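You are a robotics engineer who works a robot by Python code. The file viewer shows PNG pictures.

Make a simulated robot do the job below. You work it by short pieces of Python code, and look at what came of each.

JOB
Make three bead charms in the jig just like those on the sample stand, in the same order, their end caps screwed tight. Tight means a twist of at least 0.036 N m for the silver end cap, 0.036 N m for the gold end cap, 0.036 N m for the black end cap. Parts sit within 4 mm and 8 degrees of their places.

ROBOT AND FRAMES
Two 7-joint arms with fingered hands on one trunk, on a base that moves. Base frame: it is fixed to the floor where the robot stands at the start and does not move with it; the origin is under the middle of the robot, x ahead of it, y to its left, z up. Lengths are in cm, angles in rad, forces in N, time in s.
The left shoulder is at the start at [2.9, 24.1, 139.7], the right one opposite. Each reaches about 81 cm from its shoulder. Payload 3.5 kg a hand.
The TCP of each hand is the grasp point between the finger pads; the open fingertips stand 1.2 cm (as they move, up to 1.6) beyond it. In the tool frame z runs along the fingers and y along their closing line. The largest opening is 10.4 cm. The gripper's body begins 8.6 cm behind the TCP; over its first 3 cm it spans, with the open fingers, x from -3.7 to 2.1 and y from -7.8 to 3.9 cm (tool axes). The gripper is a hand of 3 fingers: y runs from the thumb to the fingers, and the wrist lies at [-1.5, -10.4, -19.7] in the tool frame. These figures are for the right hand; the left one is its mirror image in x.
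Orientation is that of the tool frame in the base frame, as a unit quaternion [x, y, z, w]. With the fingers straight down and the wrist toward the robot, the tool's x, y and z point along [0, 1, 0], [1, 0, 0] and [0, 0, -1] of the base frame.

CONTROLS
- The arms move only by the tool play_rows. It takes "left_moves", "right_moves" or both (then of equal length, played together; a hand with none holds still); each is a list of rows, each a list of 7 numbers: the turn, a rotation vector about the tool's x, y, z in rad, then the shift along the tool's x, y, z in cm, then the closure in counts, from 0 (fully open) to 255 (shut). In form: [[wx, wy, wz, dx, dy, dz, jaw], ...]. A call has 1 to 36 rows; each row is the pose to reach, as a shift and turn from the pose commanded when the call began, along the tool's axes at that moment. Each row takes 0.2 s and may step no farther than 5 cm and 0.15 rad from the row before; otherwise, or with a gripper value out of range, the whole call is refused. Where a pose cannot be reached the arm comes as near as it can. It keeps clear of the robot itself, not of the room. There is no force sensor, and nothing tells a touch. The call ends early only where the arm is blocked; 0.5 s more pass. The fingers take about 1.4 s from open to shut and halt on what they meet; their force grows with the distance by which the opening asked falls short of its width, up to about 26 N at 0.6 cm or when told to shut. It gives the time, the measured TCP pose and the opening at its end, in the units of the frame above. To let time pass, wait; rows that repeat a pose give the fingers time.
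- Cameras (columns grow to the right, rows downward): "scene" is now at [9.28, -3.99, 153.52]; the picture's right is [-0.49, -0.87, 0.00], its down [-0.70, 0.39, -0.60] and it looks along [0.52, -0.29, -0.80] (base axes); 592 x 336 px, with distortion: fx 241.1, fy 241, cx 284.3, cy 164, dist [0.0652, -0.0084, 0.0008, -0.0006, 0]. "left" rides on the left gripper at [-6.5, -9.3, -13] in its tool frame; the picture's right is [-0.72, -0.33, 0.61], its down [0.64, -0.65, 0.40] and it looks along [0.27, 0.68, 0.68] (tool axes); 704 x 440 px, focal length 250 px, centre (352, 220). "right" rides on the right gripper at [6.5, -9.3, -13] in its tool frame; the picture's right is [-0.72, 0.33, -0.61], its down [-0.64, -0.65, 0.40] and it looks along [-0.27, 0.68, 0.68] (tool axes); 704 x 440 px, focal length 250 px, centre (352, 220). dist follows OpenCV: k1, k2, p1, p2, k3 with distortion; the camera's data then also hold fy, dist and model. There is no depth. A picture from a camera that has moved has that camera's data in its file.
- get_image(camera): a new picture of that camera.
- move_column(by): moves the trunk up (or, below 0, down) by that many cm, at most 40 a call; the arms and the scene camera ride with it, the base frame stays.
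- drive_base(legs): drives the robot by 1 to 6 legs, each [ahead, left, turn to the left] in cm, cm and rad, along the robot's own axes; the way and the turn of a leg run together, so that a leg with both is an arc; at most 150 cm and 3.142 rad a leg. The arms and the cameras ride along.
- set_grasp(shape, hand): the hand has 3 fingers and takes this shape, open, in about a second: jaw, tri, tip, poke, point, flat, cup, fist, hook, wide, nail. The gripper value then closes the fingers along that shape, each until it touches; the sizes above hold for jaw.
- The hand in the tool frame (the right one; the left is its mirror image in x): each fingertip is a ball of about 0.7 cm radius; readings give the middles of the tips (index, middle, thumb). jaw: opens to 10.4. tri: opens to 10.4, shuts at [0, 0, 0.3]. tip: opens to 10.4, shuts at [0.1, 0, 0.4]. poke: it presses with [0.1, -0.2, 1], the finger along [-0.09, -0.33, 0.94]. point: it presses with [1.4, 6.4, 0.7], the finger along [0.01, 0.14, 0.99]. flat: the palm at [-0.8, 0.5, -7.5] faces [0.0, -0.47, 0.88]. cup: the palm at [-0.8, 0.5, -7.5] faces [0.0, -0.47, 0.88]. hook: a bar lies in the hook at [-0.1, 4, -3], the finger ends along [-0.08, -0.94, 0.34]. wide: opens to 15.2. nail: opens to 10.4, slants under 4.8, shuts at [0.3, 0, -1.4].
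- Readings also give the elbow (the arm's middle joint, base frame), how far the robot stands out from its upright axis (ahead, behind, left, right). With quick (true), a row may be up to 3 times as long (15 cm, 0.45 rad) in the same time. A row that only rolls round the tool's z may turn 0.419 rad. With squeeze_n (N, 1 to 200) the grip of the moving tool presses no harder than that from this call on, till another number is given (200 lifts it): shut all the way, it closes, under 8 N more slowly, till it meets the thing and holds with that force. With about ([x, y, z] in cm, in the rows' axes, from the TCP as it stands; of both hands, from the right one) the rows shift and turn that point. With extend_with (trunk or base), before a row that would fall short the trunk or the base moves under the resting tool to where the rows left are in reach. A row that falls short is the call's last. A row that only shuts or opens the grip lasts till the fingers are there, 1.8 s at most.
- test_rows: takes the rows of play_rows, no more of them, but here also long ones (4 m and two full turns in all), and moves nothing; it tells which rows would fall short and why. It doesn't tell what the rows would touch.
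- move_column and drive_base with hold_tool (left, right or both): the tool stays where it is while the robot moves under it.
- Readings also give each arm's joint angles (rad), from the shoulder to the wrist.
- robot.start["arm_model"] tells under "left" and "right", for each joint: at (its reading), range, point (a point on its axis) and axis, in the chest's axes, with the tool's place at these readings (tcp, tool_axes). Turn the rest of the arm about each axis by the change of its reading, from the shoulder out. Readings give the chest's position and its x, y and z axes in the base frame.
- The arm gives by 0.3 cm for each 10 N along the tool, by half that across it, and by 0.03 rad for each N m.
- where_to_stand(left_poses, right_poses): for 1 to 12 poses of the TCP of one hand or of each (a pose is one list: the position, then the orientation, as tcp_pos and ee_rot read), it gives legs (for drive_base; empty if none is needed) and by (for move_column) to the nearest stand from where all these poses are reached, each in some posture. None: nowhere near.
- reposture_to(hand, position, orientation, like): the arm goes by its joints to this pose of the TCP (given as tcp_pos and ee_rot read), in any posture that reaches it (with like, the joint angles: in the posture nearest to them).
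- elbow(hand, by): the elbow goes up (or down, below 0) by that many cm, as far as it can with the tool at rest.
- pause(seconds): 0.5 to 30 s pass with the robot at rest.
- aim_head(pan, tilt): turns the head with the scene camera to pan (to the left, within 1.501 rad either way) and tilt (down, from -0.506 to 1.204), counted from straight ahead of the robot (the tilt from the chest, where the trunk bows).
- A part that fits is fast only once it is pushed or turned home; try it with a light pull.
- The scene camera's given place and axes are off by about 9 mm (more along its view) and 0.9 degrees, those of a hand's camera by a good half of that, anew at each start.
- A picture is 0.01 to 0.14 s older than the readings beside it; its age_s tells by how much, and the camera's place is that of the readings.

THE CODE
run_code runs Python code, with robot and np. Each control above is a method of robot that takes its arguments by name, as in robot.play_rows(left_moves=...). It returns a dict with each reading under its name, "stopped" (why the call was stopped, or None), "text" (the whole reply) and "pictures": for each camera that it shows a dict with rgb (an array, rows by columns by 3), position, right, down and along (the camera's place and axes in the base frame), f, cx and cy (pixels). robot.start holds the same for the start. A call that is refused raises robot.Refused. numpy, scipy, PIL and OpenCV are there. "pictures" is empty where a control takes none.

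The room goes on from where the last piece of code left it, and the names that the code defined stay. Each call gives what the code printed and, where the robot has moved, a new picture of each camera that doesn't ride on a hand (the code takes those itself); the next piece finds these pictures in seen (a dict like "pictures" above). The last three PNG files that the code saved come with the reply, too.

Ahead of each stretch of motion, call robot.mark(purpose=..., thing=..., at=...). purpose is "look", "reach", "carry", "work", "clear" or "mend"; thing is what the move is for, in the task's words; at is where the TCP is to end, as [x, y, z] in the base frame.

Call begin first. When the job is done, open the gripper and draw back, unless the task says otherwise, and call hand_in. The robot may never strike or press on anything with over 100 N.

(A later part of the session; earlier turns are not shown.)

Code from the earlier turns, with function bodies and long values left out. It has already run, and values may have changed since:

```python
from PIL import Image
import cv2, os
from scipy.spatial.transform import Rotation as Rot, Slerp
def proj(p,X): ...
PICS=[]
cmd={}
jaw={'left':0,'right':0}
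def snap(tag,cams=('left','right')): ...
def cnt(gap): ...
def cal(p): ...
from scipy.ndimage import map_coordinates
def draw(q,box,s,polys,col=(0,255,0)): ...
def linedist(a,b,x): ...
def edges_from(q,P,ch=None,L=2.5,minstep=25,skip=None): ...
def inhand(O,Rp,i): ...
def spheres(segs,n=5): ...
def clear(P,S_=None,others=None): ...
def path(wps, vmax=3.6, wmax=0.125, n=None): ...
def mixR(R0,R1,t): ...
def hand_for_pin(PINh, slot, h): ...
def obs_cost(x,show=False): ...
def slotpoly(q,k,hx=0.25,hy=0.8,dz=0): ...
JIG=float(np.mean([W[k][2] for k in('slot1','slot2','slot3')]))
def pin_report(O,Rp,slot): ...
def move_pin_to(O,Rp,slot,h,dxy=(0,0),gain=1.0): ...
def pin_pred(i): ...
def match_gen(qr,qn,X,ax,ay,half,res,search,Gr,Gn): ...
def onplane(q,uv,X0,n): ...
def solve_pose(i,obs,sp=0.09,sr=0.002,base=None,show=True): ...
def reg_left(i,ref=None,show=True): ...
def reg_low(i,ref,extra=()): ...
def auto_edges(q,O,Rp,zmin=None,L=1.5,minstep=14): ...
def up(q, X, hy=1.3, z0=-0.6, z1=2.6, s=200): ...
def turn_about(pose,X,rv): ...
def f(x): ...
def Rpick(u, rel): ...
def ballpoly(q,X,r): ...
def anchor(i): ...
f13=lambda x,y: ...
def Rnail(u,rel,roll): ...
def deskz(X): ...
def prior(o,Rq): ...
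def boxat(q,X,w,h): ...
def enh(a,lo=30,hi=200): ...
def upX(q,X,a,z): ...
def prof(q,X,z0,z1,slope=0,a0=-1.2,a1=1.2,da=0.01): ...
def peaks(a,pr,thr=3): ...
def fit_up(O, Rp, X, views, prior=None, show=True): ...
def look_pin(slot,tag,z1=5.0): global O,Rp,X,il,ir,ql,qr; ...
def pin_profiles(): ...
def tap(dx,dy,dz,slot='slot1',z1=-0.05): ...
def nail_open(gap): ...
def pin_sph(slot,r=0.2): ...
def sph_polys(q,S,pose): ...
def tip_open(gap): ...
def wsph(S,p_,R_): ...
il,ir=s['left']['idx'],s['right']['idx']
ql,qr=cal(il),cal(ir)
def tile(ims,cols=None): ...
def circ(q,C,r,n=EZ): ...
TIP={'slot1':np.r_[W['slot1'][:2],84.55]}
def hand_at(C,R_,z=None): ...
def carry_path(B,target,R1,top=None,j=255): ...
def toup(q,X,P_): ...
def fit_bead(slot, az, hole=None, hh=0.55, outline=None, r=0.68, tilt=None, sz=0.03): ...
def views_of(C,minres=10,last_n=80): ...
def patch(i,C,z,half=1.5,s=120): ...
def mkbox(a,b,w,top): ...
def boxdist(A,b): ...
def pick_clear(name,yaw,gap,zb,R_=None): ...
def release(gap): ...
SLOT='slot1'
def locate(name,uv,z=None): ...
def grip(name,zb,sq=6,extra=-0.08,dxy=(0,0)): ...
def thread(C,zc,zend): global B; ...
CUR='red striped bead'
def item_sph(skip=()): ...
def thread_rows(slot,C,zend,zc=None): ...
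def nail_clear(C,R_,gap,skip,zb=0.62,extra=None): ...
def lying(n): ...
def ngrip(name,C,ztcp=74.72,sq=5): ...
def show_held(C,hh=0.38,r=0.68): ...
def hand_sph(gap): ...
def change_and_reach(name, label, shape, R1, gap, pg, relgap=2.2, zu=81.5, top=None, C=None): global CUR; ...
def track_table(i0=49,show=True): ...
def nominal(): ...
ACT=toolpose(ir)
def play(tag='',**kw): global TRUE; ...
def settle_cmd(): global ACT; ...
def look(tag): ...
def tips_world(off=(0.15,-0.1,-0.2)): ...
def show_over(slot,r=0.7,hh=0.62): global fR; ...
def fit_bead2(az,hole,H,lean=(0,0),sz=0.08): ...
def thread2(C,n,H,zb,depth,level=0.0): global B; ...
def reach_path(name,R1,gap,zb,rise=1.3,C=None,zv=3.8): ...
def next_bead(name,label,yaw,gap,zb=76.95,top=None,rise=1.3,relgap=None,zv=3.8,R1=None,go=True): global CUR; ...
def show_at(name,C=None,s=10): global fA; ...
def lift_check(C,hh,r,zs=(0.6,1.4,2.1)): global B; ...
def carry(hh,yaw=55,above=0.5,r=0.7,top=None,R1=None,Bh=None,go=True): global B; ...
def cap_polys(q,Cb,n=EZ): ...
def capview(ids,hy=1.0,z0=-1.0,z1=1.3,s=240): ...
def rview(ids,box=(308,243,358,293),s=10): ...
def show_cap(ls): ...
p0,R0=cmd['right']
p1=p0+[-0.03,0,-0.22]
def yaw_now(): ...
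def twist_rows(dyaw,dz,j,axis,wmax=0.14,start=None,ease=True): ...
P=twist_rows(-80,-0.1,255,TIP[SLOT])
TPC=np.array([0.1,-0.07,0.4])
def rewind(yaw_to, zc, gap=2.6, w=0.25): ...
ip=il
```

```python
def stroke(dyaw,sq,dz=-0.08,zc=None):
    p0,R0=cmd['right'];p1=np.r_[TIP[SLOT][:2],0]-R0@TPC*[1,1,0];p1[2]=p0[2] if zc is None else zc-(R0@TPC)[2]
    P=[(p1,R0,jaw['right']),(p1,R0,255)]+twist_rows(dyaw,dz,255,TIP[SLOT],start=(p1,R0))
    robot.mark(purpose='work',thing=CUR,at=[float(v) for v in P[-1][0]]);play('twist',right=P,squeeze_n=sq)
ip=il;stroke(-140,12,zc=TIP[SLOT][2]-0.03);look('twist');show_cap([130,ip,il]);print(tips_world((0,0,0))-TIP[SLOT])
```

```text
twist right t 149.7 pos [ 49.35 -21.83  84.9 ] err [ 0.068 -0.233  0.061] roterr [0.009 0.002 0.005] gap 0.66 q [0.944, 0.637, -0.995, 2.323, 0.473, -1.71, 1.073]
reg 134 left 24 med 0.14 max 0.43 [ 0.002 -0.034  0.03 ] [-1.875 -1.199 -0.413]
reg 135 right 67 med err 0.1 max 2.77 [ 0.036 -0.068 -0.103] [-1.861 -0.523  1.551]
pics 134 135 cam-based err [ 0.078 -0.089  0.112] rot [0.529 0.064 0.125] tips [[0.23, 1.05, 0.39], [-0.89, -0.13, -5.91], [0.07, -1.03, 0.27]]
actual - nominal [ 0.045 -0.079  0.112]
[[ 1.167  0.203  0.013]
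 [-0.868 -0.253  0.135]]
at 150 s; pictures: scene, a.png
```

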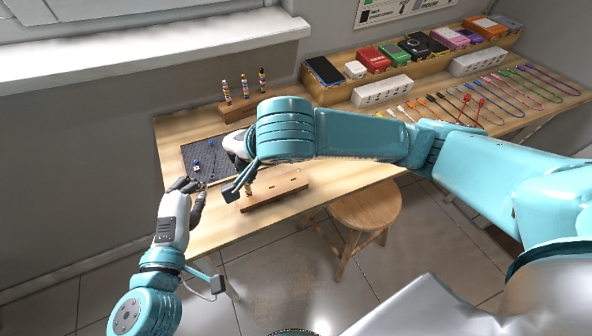

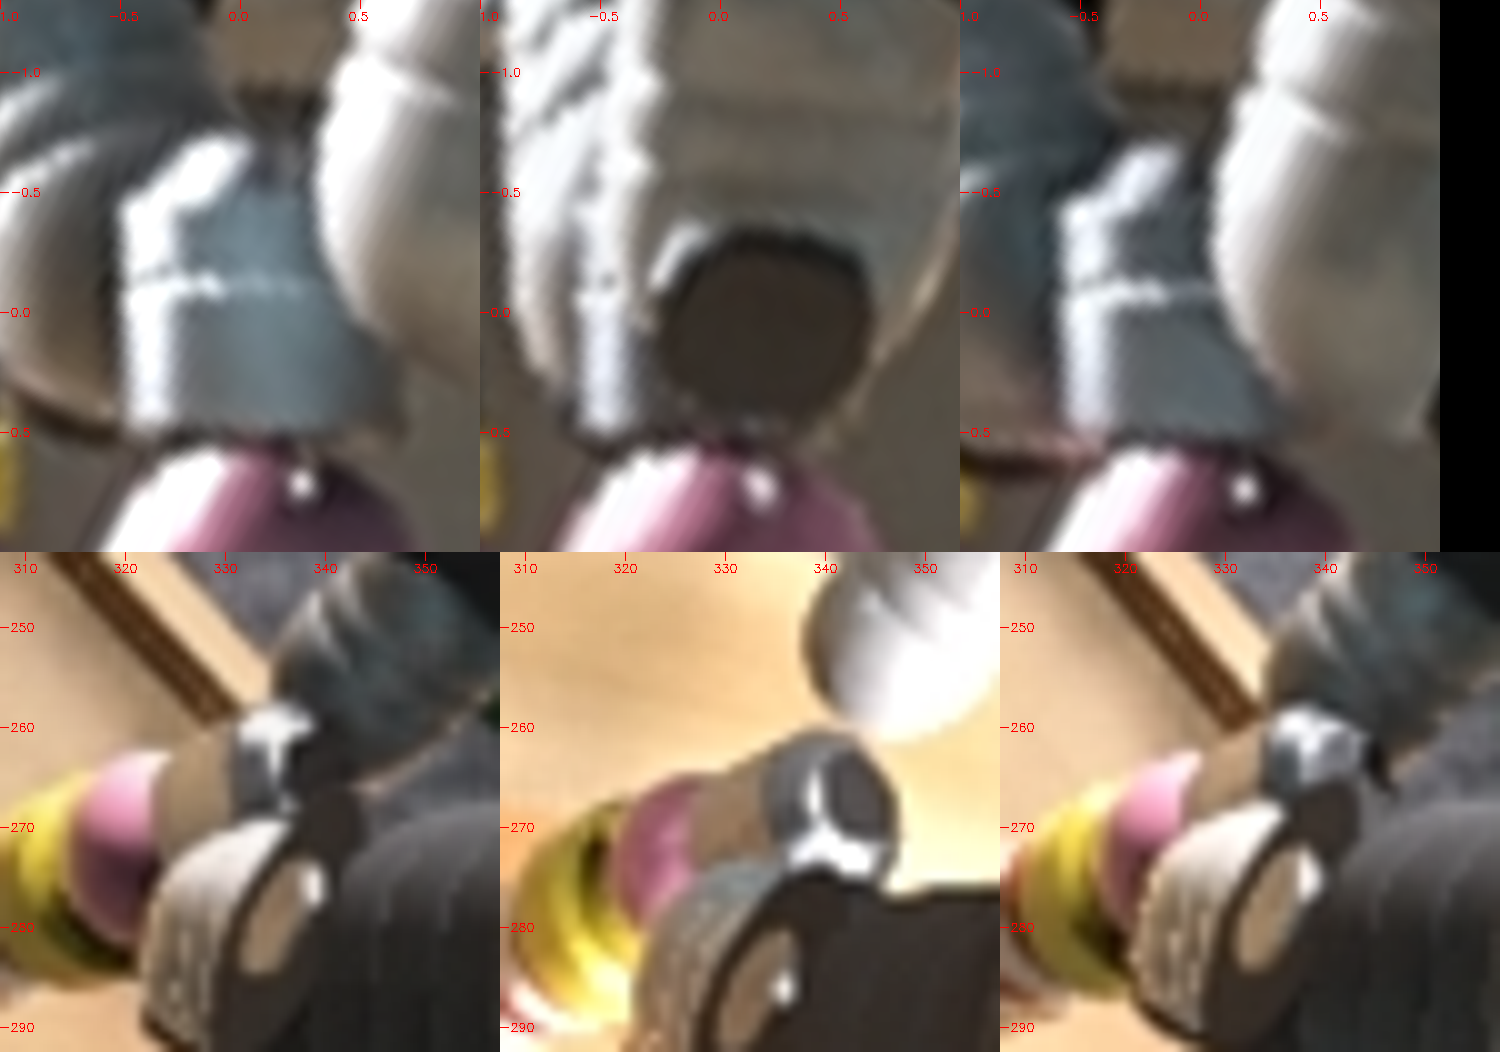

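```python
ip=il;rewind(148,TIP[SLOT][2]-0.05);s=snap('rew');irw=s['left']['idx'];reg_left(irw)
stroke(-140,14,dz=-0.05,zc=TIP[SLOT][2]-0.05);look('twist');show_cap([ip,irw,il]);print(tips_world((0,0,0))-TIP[SLOT])
Image.fromarray(tile([up(cal(i),TIP[SLOT]*[1,1,0]+[0,0,JIG],hy=1.3,z0=-0.4,z1=8.3,s=120) for i in(120,130,ip,il)])).save('b.png')
```

```text
rewind right t 153.7 pos [ 48.98 -21.39  85.11] err [-0.213 -0.001  0.208] roterr [-0.    -0.002 -0.   ] gap 1.9 q [1.302, 0.471, -1.11, 1.482, 1.798, -1.791, -1.578]
reg 136 left 24 med 0.09 max 0.48 [ 0.011 -0.045  0.033] [-1.801 -1.196 -0.777]
twist right t 158.9 pos [ 49.28 -21.77  84.92] err [ 0.004 -0.178  0.068] roterr [-0.002 -0.005 -0.002] gap 0.77 q [0.974, 0.639, -1.047, 2.332, 0.447, -1.724, 1.105]
reg 138 left 24 med 0.09 max 0.45 [ 0.006 -0.036  0.043] [-1.691 -1.189 -0.83 ]
reg 139 right 66 med err 0.09 max 3.06 [ 0.132 -0.017  0.06 ] [-2.462 -0.199  0.715]
pics 138 139 cam-based err [-0.036 -0.145  0.142] rot [-0.064 -0.172 -0.359] tips [[0.06, 0.97, 0.36], [-0.84, -0.24, -5.82], [0.13, -1.17, 0.2]]
actual - nominal [-0.027 -0.16   0.164]
[[ 1.001 -0.046  0.095]
 [-1.132 -0.26   0.227]]
at 159 s; pictures: scene, a.png, b.png
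```

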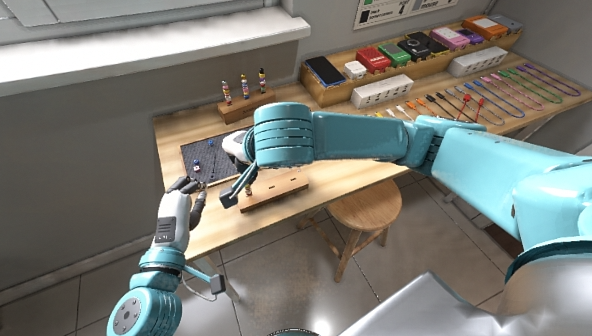

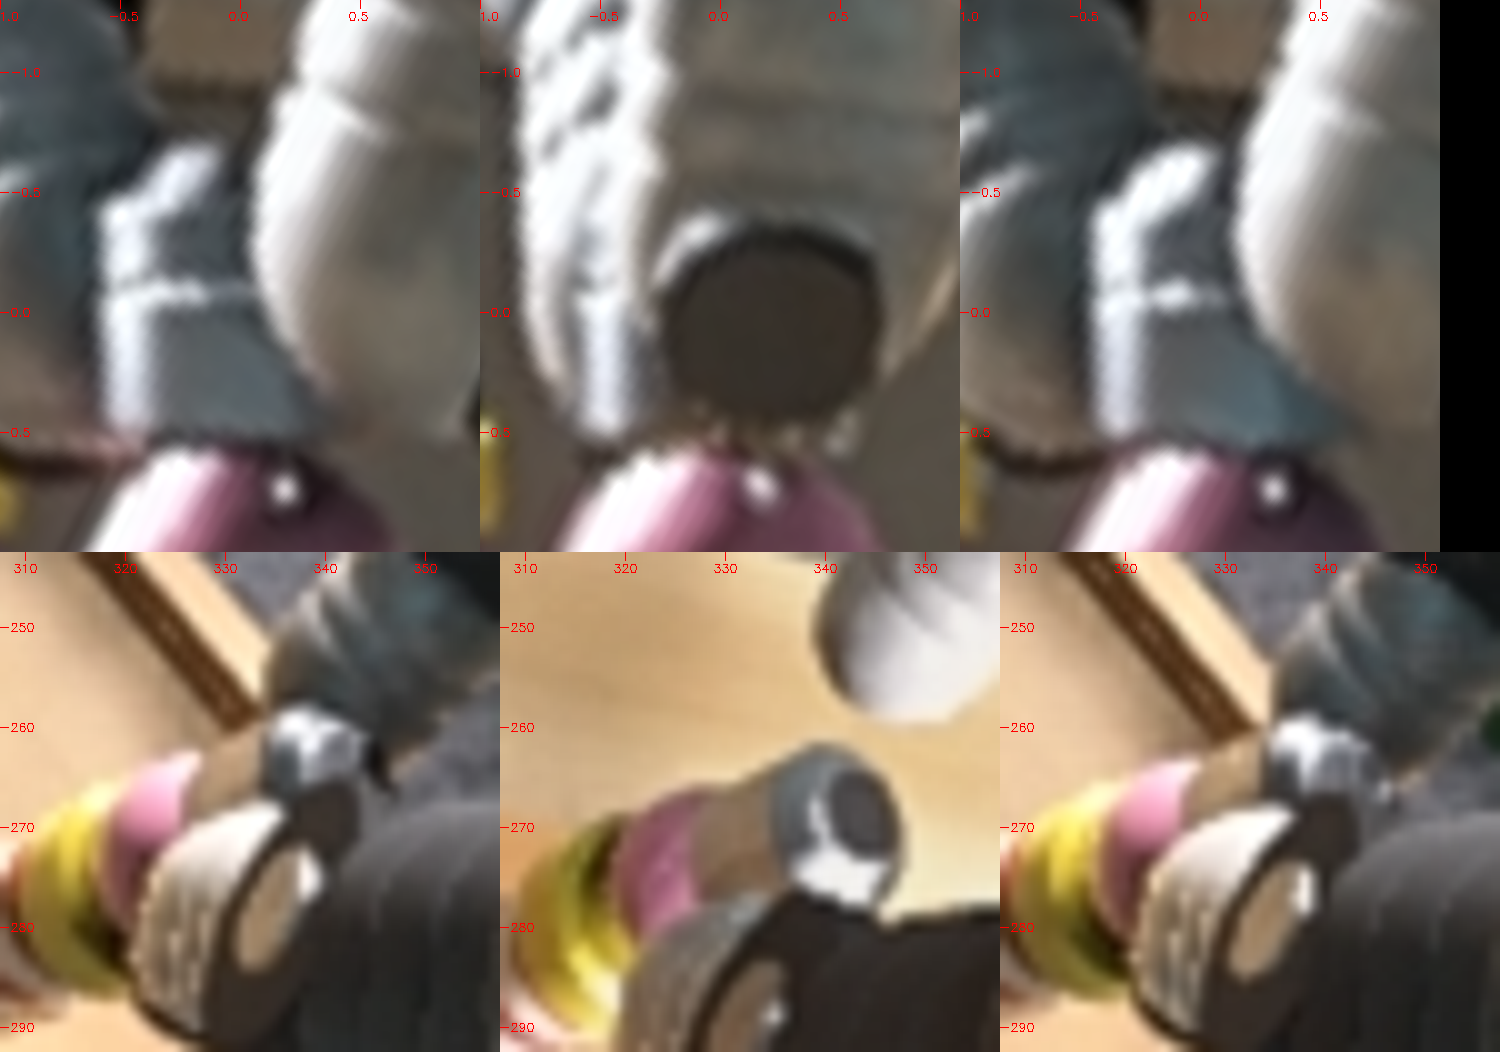

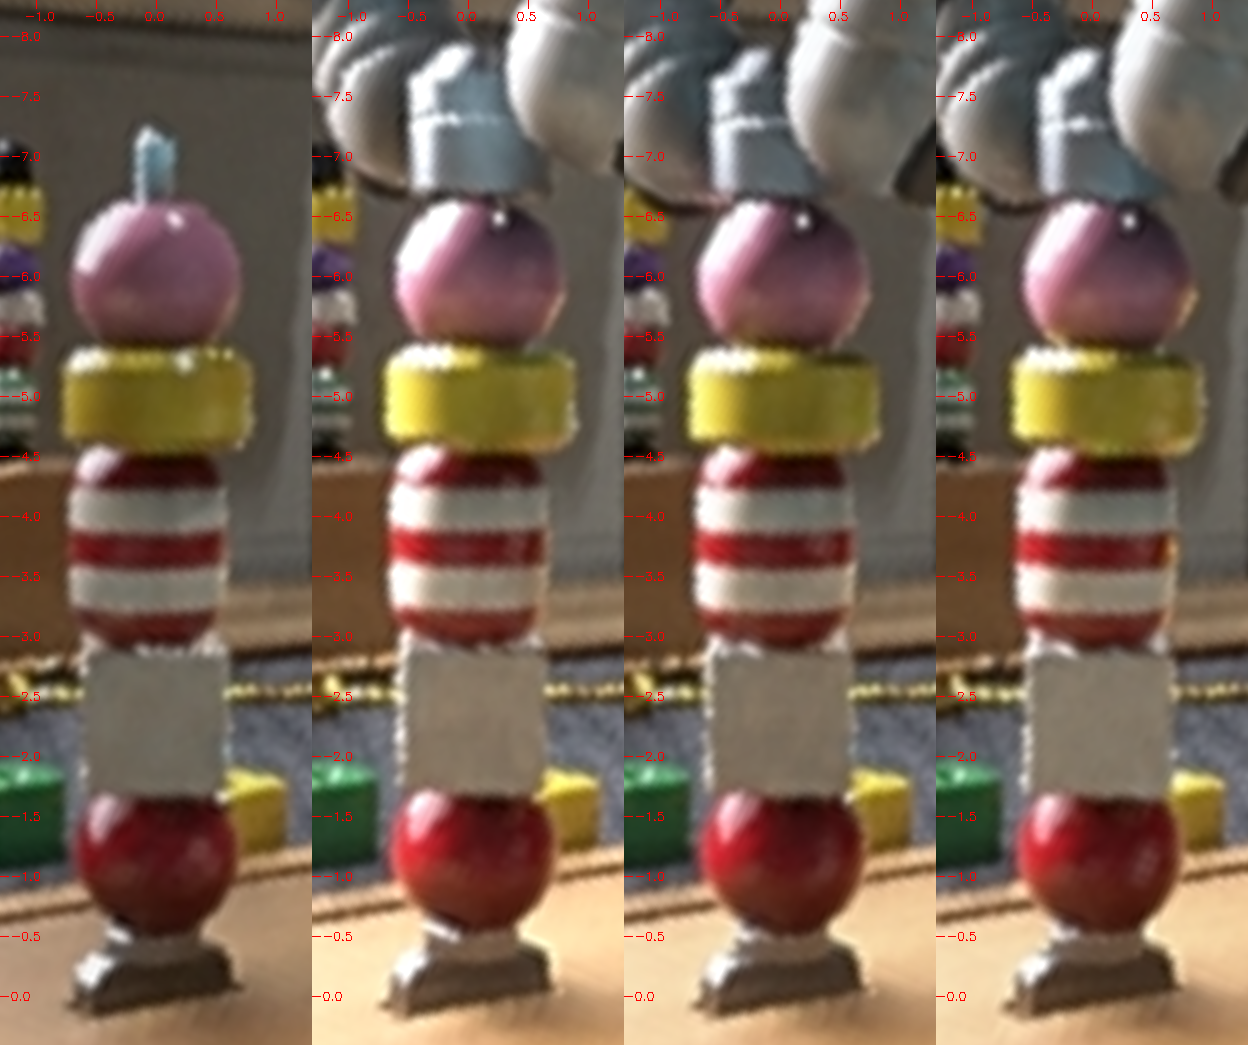

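```python
def vprof(i,a0,a1,z0=-1.0,z1=1.0,slot=None):
    q=cal(i);X=TIP[slot or SLOT];z=np.arange(z0,z1,0.005);a=np.linspace(a0,a1,15);A_,Z_=np.meshgrid(a,z);uv=proj(q,upX(q,X,A_,Z_).reshape(-1,3));G=q['rgb'].astype(np.float32)
    return z,np.stack([map_coordinates(G[...,k],[uv[:,1],uv[:,0]],order=3).reshape(A_.shape).mean(1) for k in range(3)],1)
def cap_height(i,ac,zg=0.08):
    z,p=vprof(i,ac-0.33,ac+0.05);g=p.mean(1);m=abs(z-zg)<0.13;base=np.interp(z[m],[z[m][0],z[m][-1]],[g[m][0],g[m][-1]]);w=np.clip(g[m]-base,0,None)**2;zgv=(w@z[m])/w.sum()
    z2,p2=vprof(i,ac-0.3,ac+0.3,-2.3,-1.4);return zgv,peaks(z2,p2,thr=6)
for i,ac in((128,0.0),(130,0.1),(134,0.0),(138,0.13)): print(i,cap_height(i,ac,0.22 if i==128 else 0.08))
Image.fromarray(tile([up(cal(i),TIP[SLOT],hy=0.8,z0=-0.9,z1=0.3,s=450) for i in(130,134,136,138)],2)).save('a.png')
```

```text
128 (np.float64(0.23364908761273162), [(-1.97, 31), (-1.815, 48), (-1.705, 12)])
130 (np.float64(0.11222977970006105), [(-1.96, 19), (-1.795, 31), (-1.68, 11)])
134 (np.float64(0.08488796887185839), [(-1.98, 21), (-1.815, 39), (-1.705, 10)])
138 (np.float64(0.0694008002727424), [(-1.975, 18), (-1.82, 38), (-1.71, 12)])
at 159 s; pictures: a.png
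```

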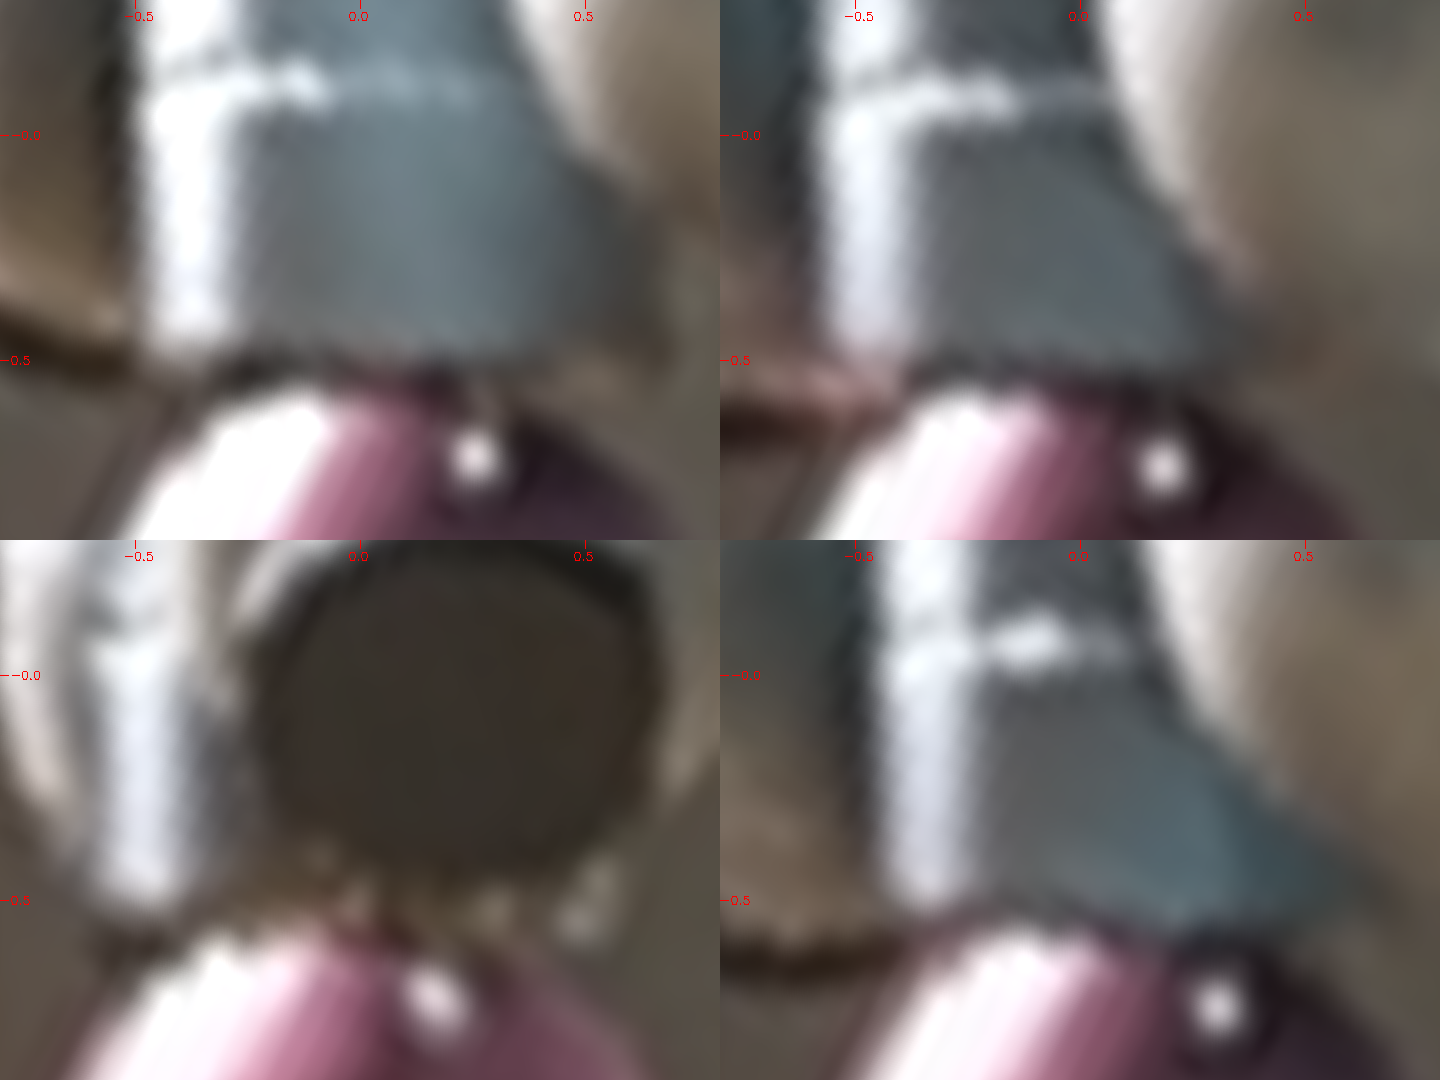

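```python
ids=(129,131,135,139)
ims=[enh(draw(PICS[i],(310,215,390,300),9,[]),0,200) for i in ids]
for a in ims:
    for x in range(0,720,90): cv2.line(a,(x,0),(x,765),(0,255,0),1)
    for y in range(0,765,90): cv2.line(a,(0,y),(720,y),(0,255,0),1)
Image.fromarray(tile(ims,2)).save('a.png')
for i in ids: print(i,PICS[i]['read']['right_fingertips'],PICS[i]['read']['right_finger_gap'])
```

```text
129 [[0.11, 1.07, 0.6], [-0.91, -0.39, -5.28], [0.02, -1.14, 0.34]] 0.39
131 [[0.11, 1.07, 0.6], [-0.91, -0.39, -5.28], [0.03, -1.17, 0.4]] 0.41
135 [[0.23, 1.05, 0.39], [-0.89, -0.13, -5.91], [0.07, -1.03, 0.27]] 0.66
139 [[0.06, 0.97, 0.36], [-0.84, -0.24, -5.82], [0.13, -1.17, 0.2]] 0.77
at 159 s; pictures: a.png
```

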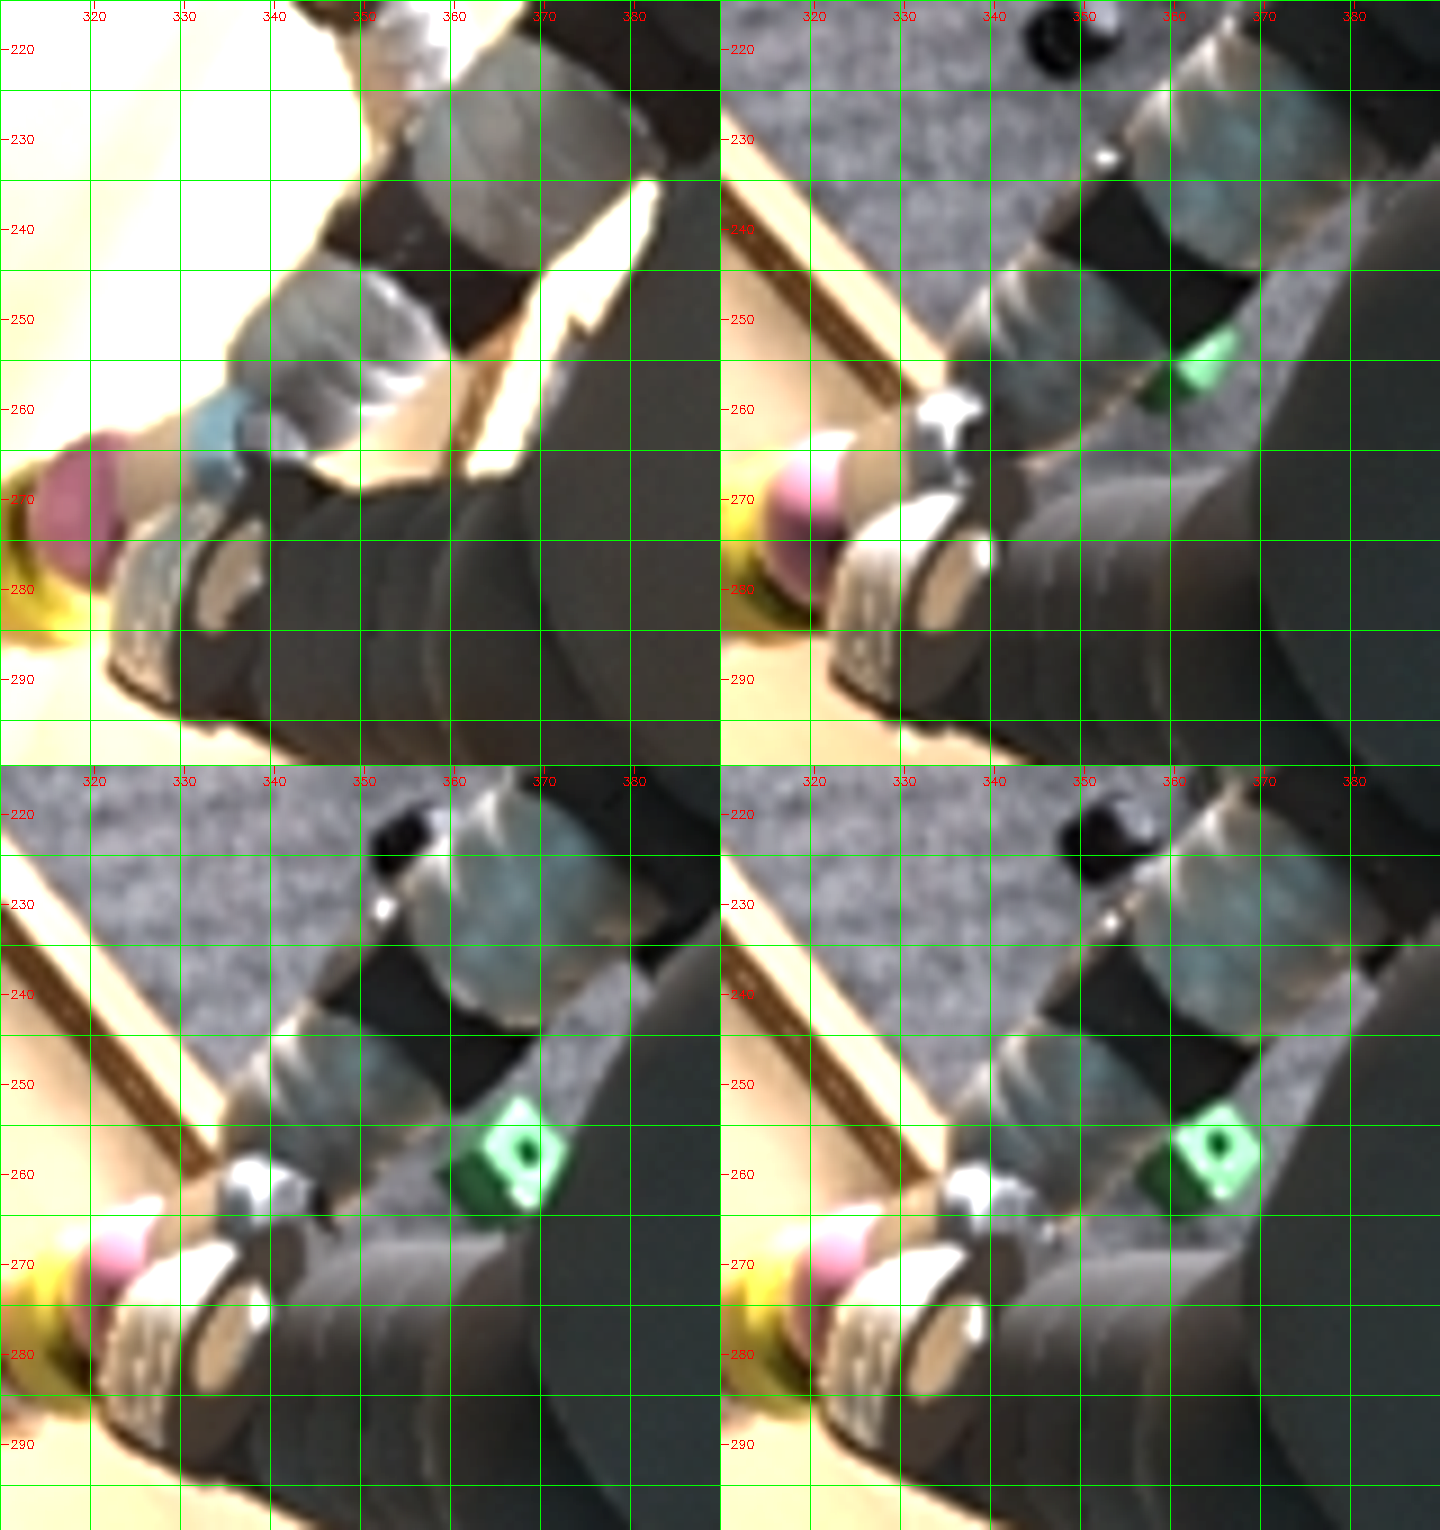

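```python
p0,R0=cmd['right'];p1=p0+[0,0.08,0.35];ip=il
robot.mark(purpose='work',thing=CUR,at=[float(v) for v in p1]);play('pull',right=[((p0+p1)/2,R0,255),(p1,R0,255)]);look('pull')
def show_stack(ids,slot=None,name='b.png'): Image.fromarray(tile([up(cal(i),TIP[slot or SLOT]*[1,1,0]+[0,0,JIG],hy=1.3,z0=-0.4,z1=8.6,s=120) for i in ids])).save(name)
show_stack([ip,il])
```

```text
pull right t 159.7 pos [ 49.29 -21.57  85.21] err [ 0.028 -0.041 -0.002] roterr [-0.001  0.001  0.001] gap 0.76 q [0.979, 0.628, -1.044, 2.33, 0.45, -1.737, 1.107]
reg 140 left 24 med 0.09 max 0.42 [-0.006 -0.033  0.031] [-1.896 -1.143 -0.57 ]
reg 141 right 67 med err 0.1 max 1.51 [-0.022 -0.012 -0.013] [-0.549 -2.246  0.196]
pics 140 141 cam-based err [ 0.016  0.026 -0.018] rot [-0.137  0.069  0.019] tips [[0.06, 0.97, 0.36], [-0.84, -0.24, -5.82], [-0.02, -1.17, 0.25]]
actual - nominal [ 0.01  -0.006  0.015]
at 160 s; pictures: scene, b.png
```

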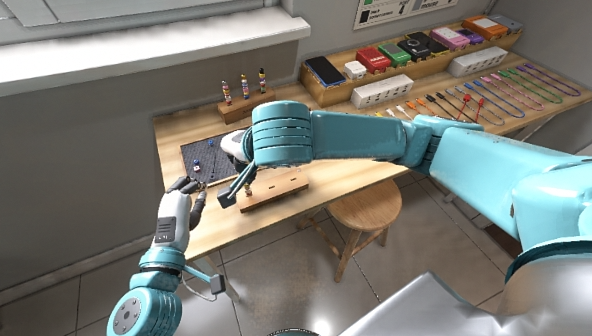

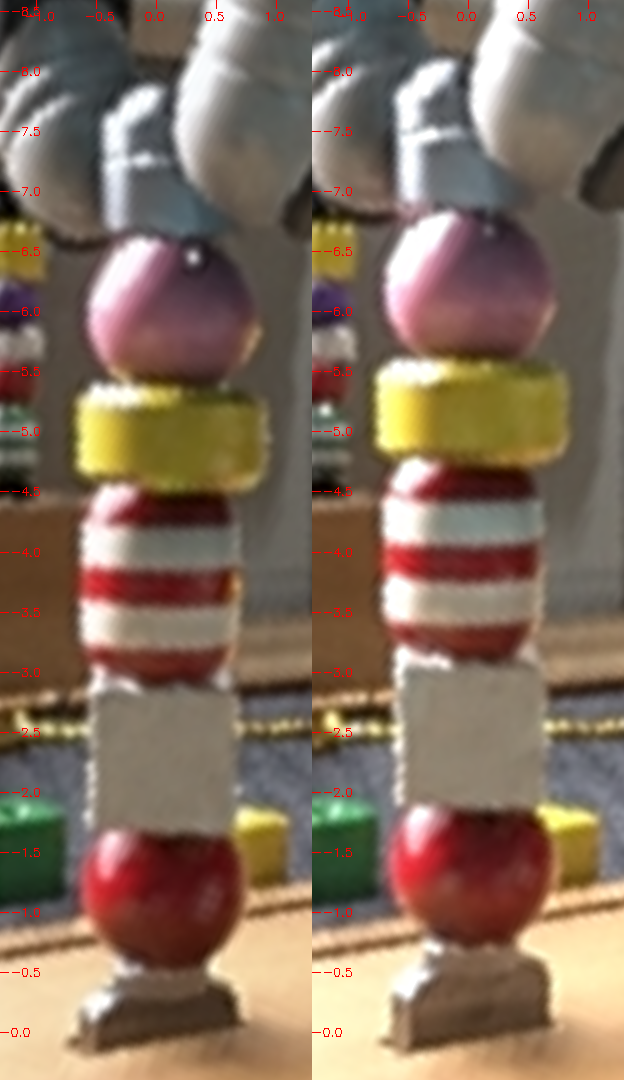

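```python
p0,R0=cmd['right'];p1=p0+[0,0,-0.3];robot.mark(purpose='work',thing=CUR,at=[float(v) for v in p1]);play('setdown',right=[(p1,R0,255)])
def fingers(ids,name='a.png'):
    ims=[enh(draw(PICS[i],(310,215,390,300),8,[]),0,200) for i in ids]
    for a in ims:
        for x in range(0,640,80): cv2.line(a,(x,0),(x,680),(0,255,0),1)
        for y in range(0,680,80): cv2.line(a,(0,y),(640,y),(0,255,0),1)
    Image.fromarray(tile(ims,min(3,len(ims)))).save(name)
ip=138;rewind(150,TIP[SLOT][2]-0.08)
stroke(-143,15,dz=-0.03,zc=TIP[SLOT][2]-0.08);look('twist');fingers([135,139,ir]);show_stack([134,138,il])
```

```text
setdown right t 160.3 pos [ 49.29 -21.53  84.99] err [ 0.021 -0.032  0.108] roterr [ 0.    -0.002  0.001] gap 0.76 q [0.976, 0.63, -1.047, 2.327, 0.445, -1.73, 1.105]
rewind right t 164.4 pos [ 49.16 -21.46  84.92] err [-0.022 -0.08   0.051] roterr [-0.001 -0.003  0.01 ] gap 1.8 q [1.34, 0.463, -1.168, 1.477, 1.801, -1.782, -1.604]
twist right t 169.9 pos [ 49.39 -21.58  84.94] err [0.104 0.017 0.101] roterr [-0.002  0.     0.01 ] gap 0.0 q [1.021, 0.651, -1.075, 2.306, 0.511, -1.702, 1.138]
reg 142 left 24 med 0.06 max 0.25 [-0.011 -0.033  0.032] [-1.773 -1.238 -0.578]
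reg 143 right 67 med err 0.11 max 1.43 [ 0.029 -0.018 -0.005] [-2.33  -0.091  1.62 ]
pics 142 143 cam-based err [ 0.142 -0.044  0.067] rot [0.012 0.209 0.393] tips [[0.27, -0.38, 0.15], [-0.83, -0.21, -5.88], [-0.66, 0.47, -0.2]]
actual - nominal [ 0.144 -0.045  0.07 ]
at 170 s; pictures: scene, a.png, b.png
```

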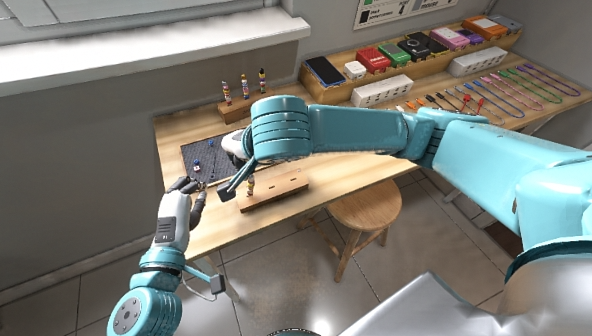

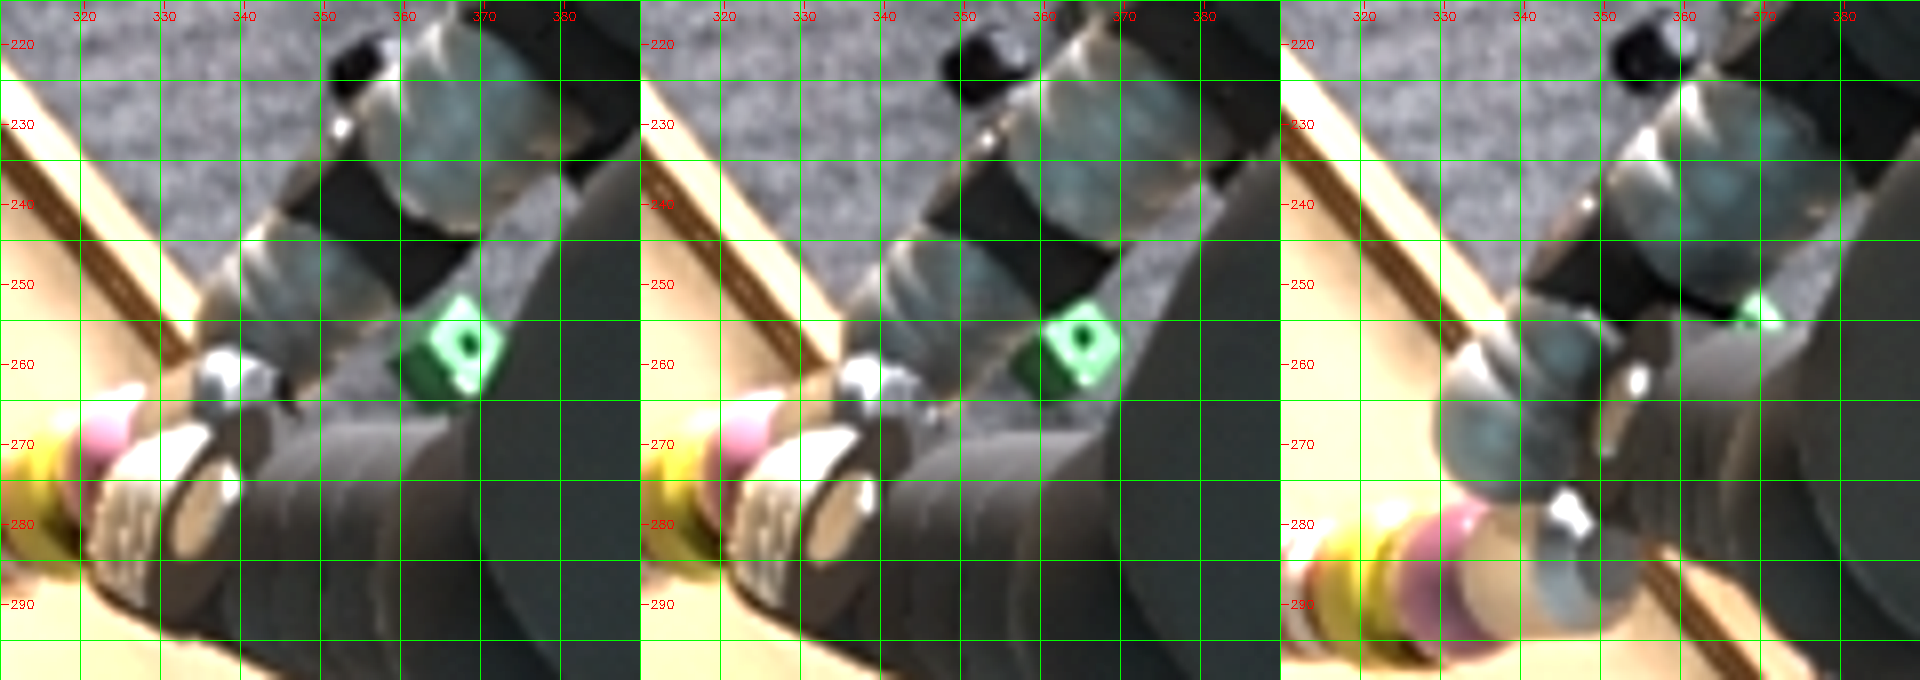

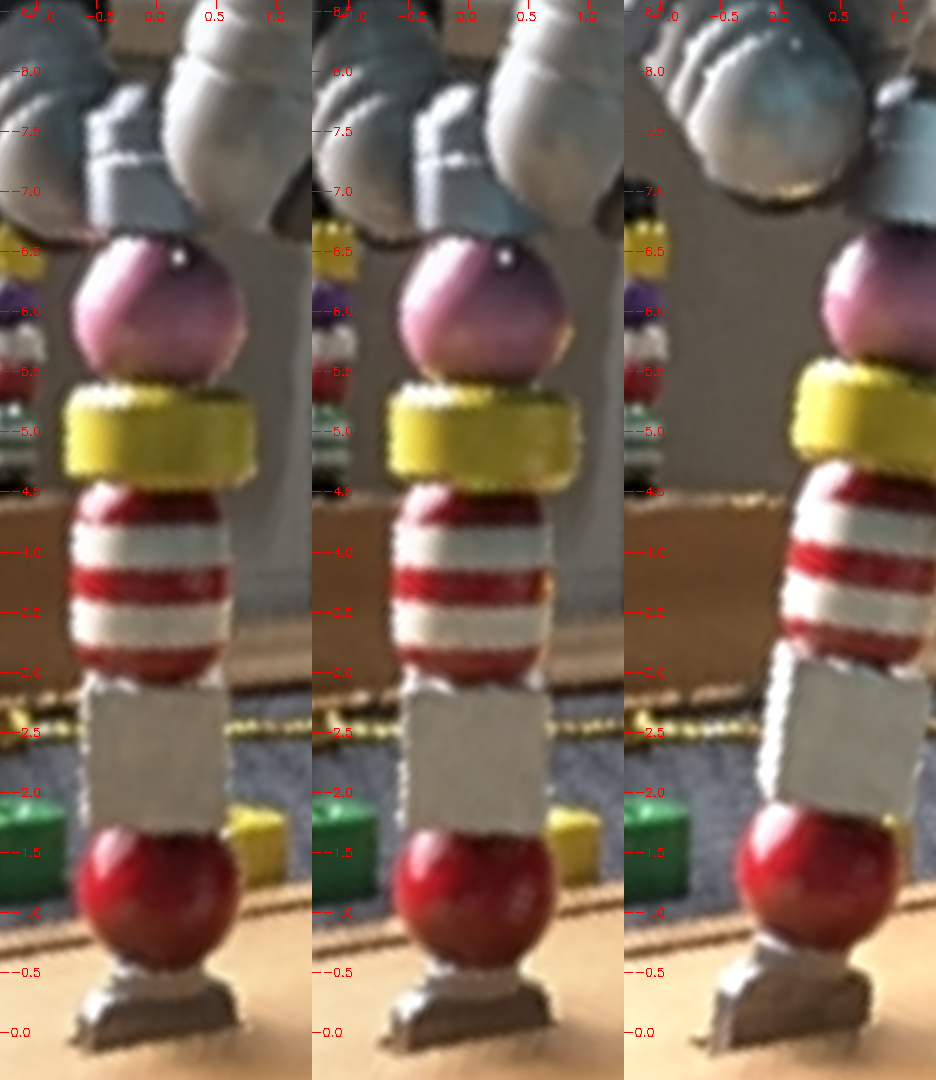

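```python
X=TIP[SLOT]*[1,1,0]+[0,0,JIG]
a=up(ql,X,hy=4.5,z0=-0.6,z1=11,s=90);b=draw(qr,(270,200,410,330),8,[])
Image.fromarray(tile([a,b])).save('a.png')
Image.fromarray(tile([up(cal(i),X,hy=1.2,z0=-0.4,z1=1.4,s=300) for i in(138,il)])).save('b.png')
print(tips_world((0,0,0))-TIP[SLOT],ACT[0]-TIP[SLOT])
```

```text
[[-0.184  0.084  0.214]
 [ 0.785 -0.729  0.544]] [ 0.23  -0.135  0.356]
at 170 s; pictures: b.png
```

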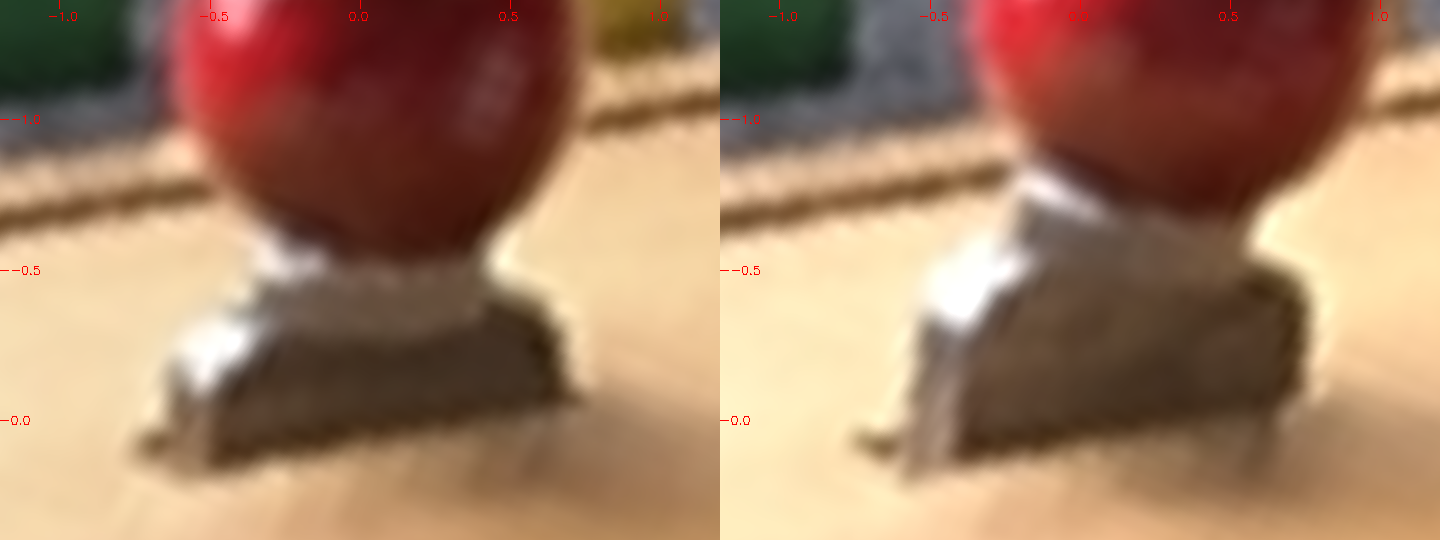

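View a.png

```text
The path a.png is not an absolute path, it should start with `/`. Maybe you meant /a.png?
```

```python
Image.fromarray(tile([a,b])).save('wide.png')
```

```text
at 170 s; pictures: none, as the robot has not moved
```

```python
Image.fromarray(a).save('w1.png');Image.fromarray(b).save('w2.png')
```

```text
at 170 s; pictures: w1.png, w2.png
```

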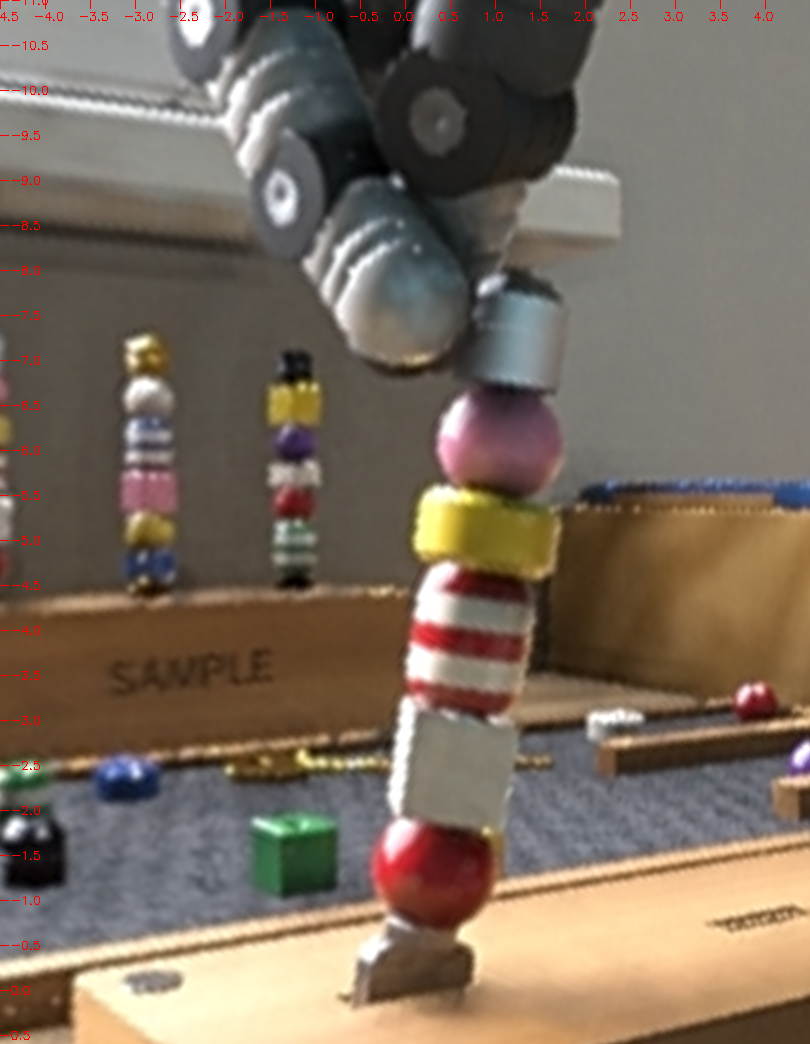

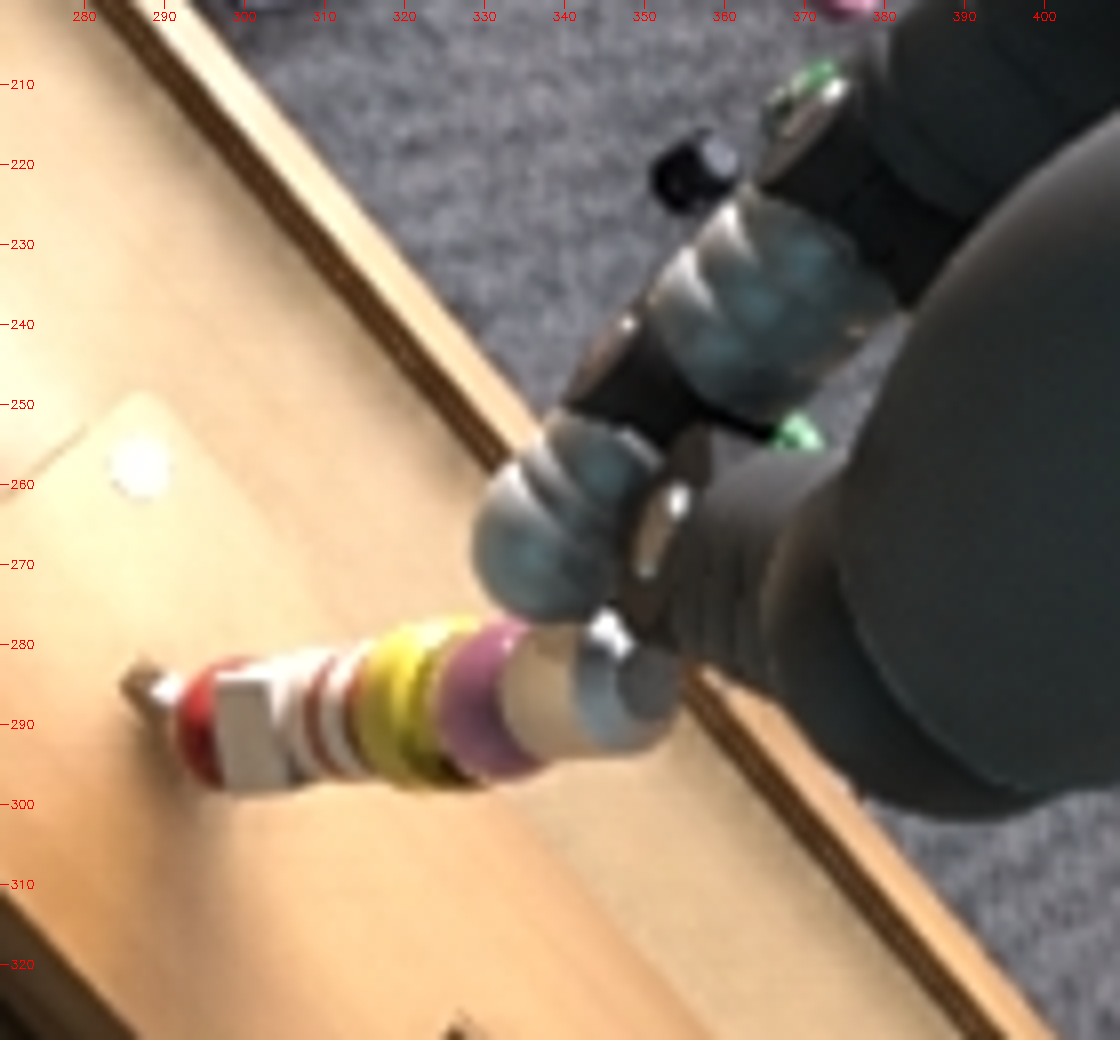

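```python
p0,R0=cmd['right'];jo=cnt(2.4)
P=[(p0+d,R0,255) for d in([0,0.25,0.03],[0,0.7,0.2],[0,1.1,0.7],[0,1.3,1.4],[0,1.3,2.0])]+[(p0+[0,1.3,2.0],R0,jo)]
print(clear(P,S_=tip_open(2.4)))
robot.mark(purpose='mend',thing='silver charm',at=[float(v) for v in P[-1][0]]);play('backoff',right=P);look('backoff')
X=TIP[SLOT]*[1,1,0]+[0,0,JIG]
Image.fromarray(tile([up(ql,X,hy=3.0,z0=-0.6,z1=11,s=80),draw(qr,(260,210,400,340),7,[])])).save('a.png')
```

```text
[[6.4 6.6 7.1 7.8 8.4 8.4]
 [6.5 6.1 5.8 5.8 6.  6. ]]
backoff right t 171.9 pos [ 49.29 -20.32  86.89] err [-0.023 -0.015  0.041] roterr [-0.002 -0.001  0.003] gap 2.3 q [1.066, 0.59, -1.058, 2.311, 0.546, -1.785, 1.15]
reg 144 left 24 med 0.09 max 0.38 [-0.005 -0.036  0.025] [-1.841 -1.095 -0.656]
reg 145 right 66 med err 0.09 max 1.19 [ 0.06  -0.02   0.055] [-0.293 -1.016  0.806]
pics 144 145 cam-based err [-0.063 -0.013  0.046] rot [-0.073 -0.022  0.114] tips [[-0.01, 1.98, 0.43], [-0.89, -0.35, -4.7], [0.01, -2.0, 0.3]]
actual - nominal [-0.034 -0.022  0.06 ]
at 172 s; pictures: scene, a.png
```

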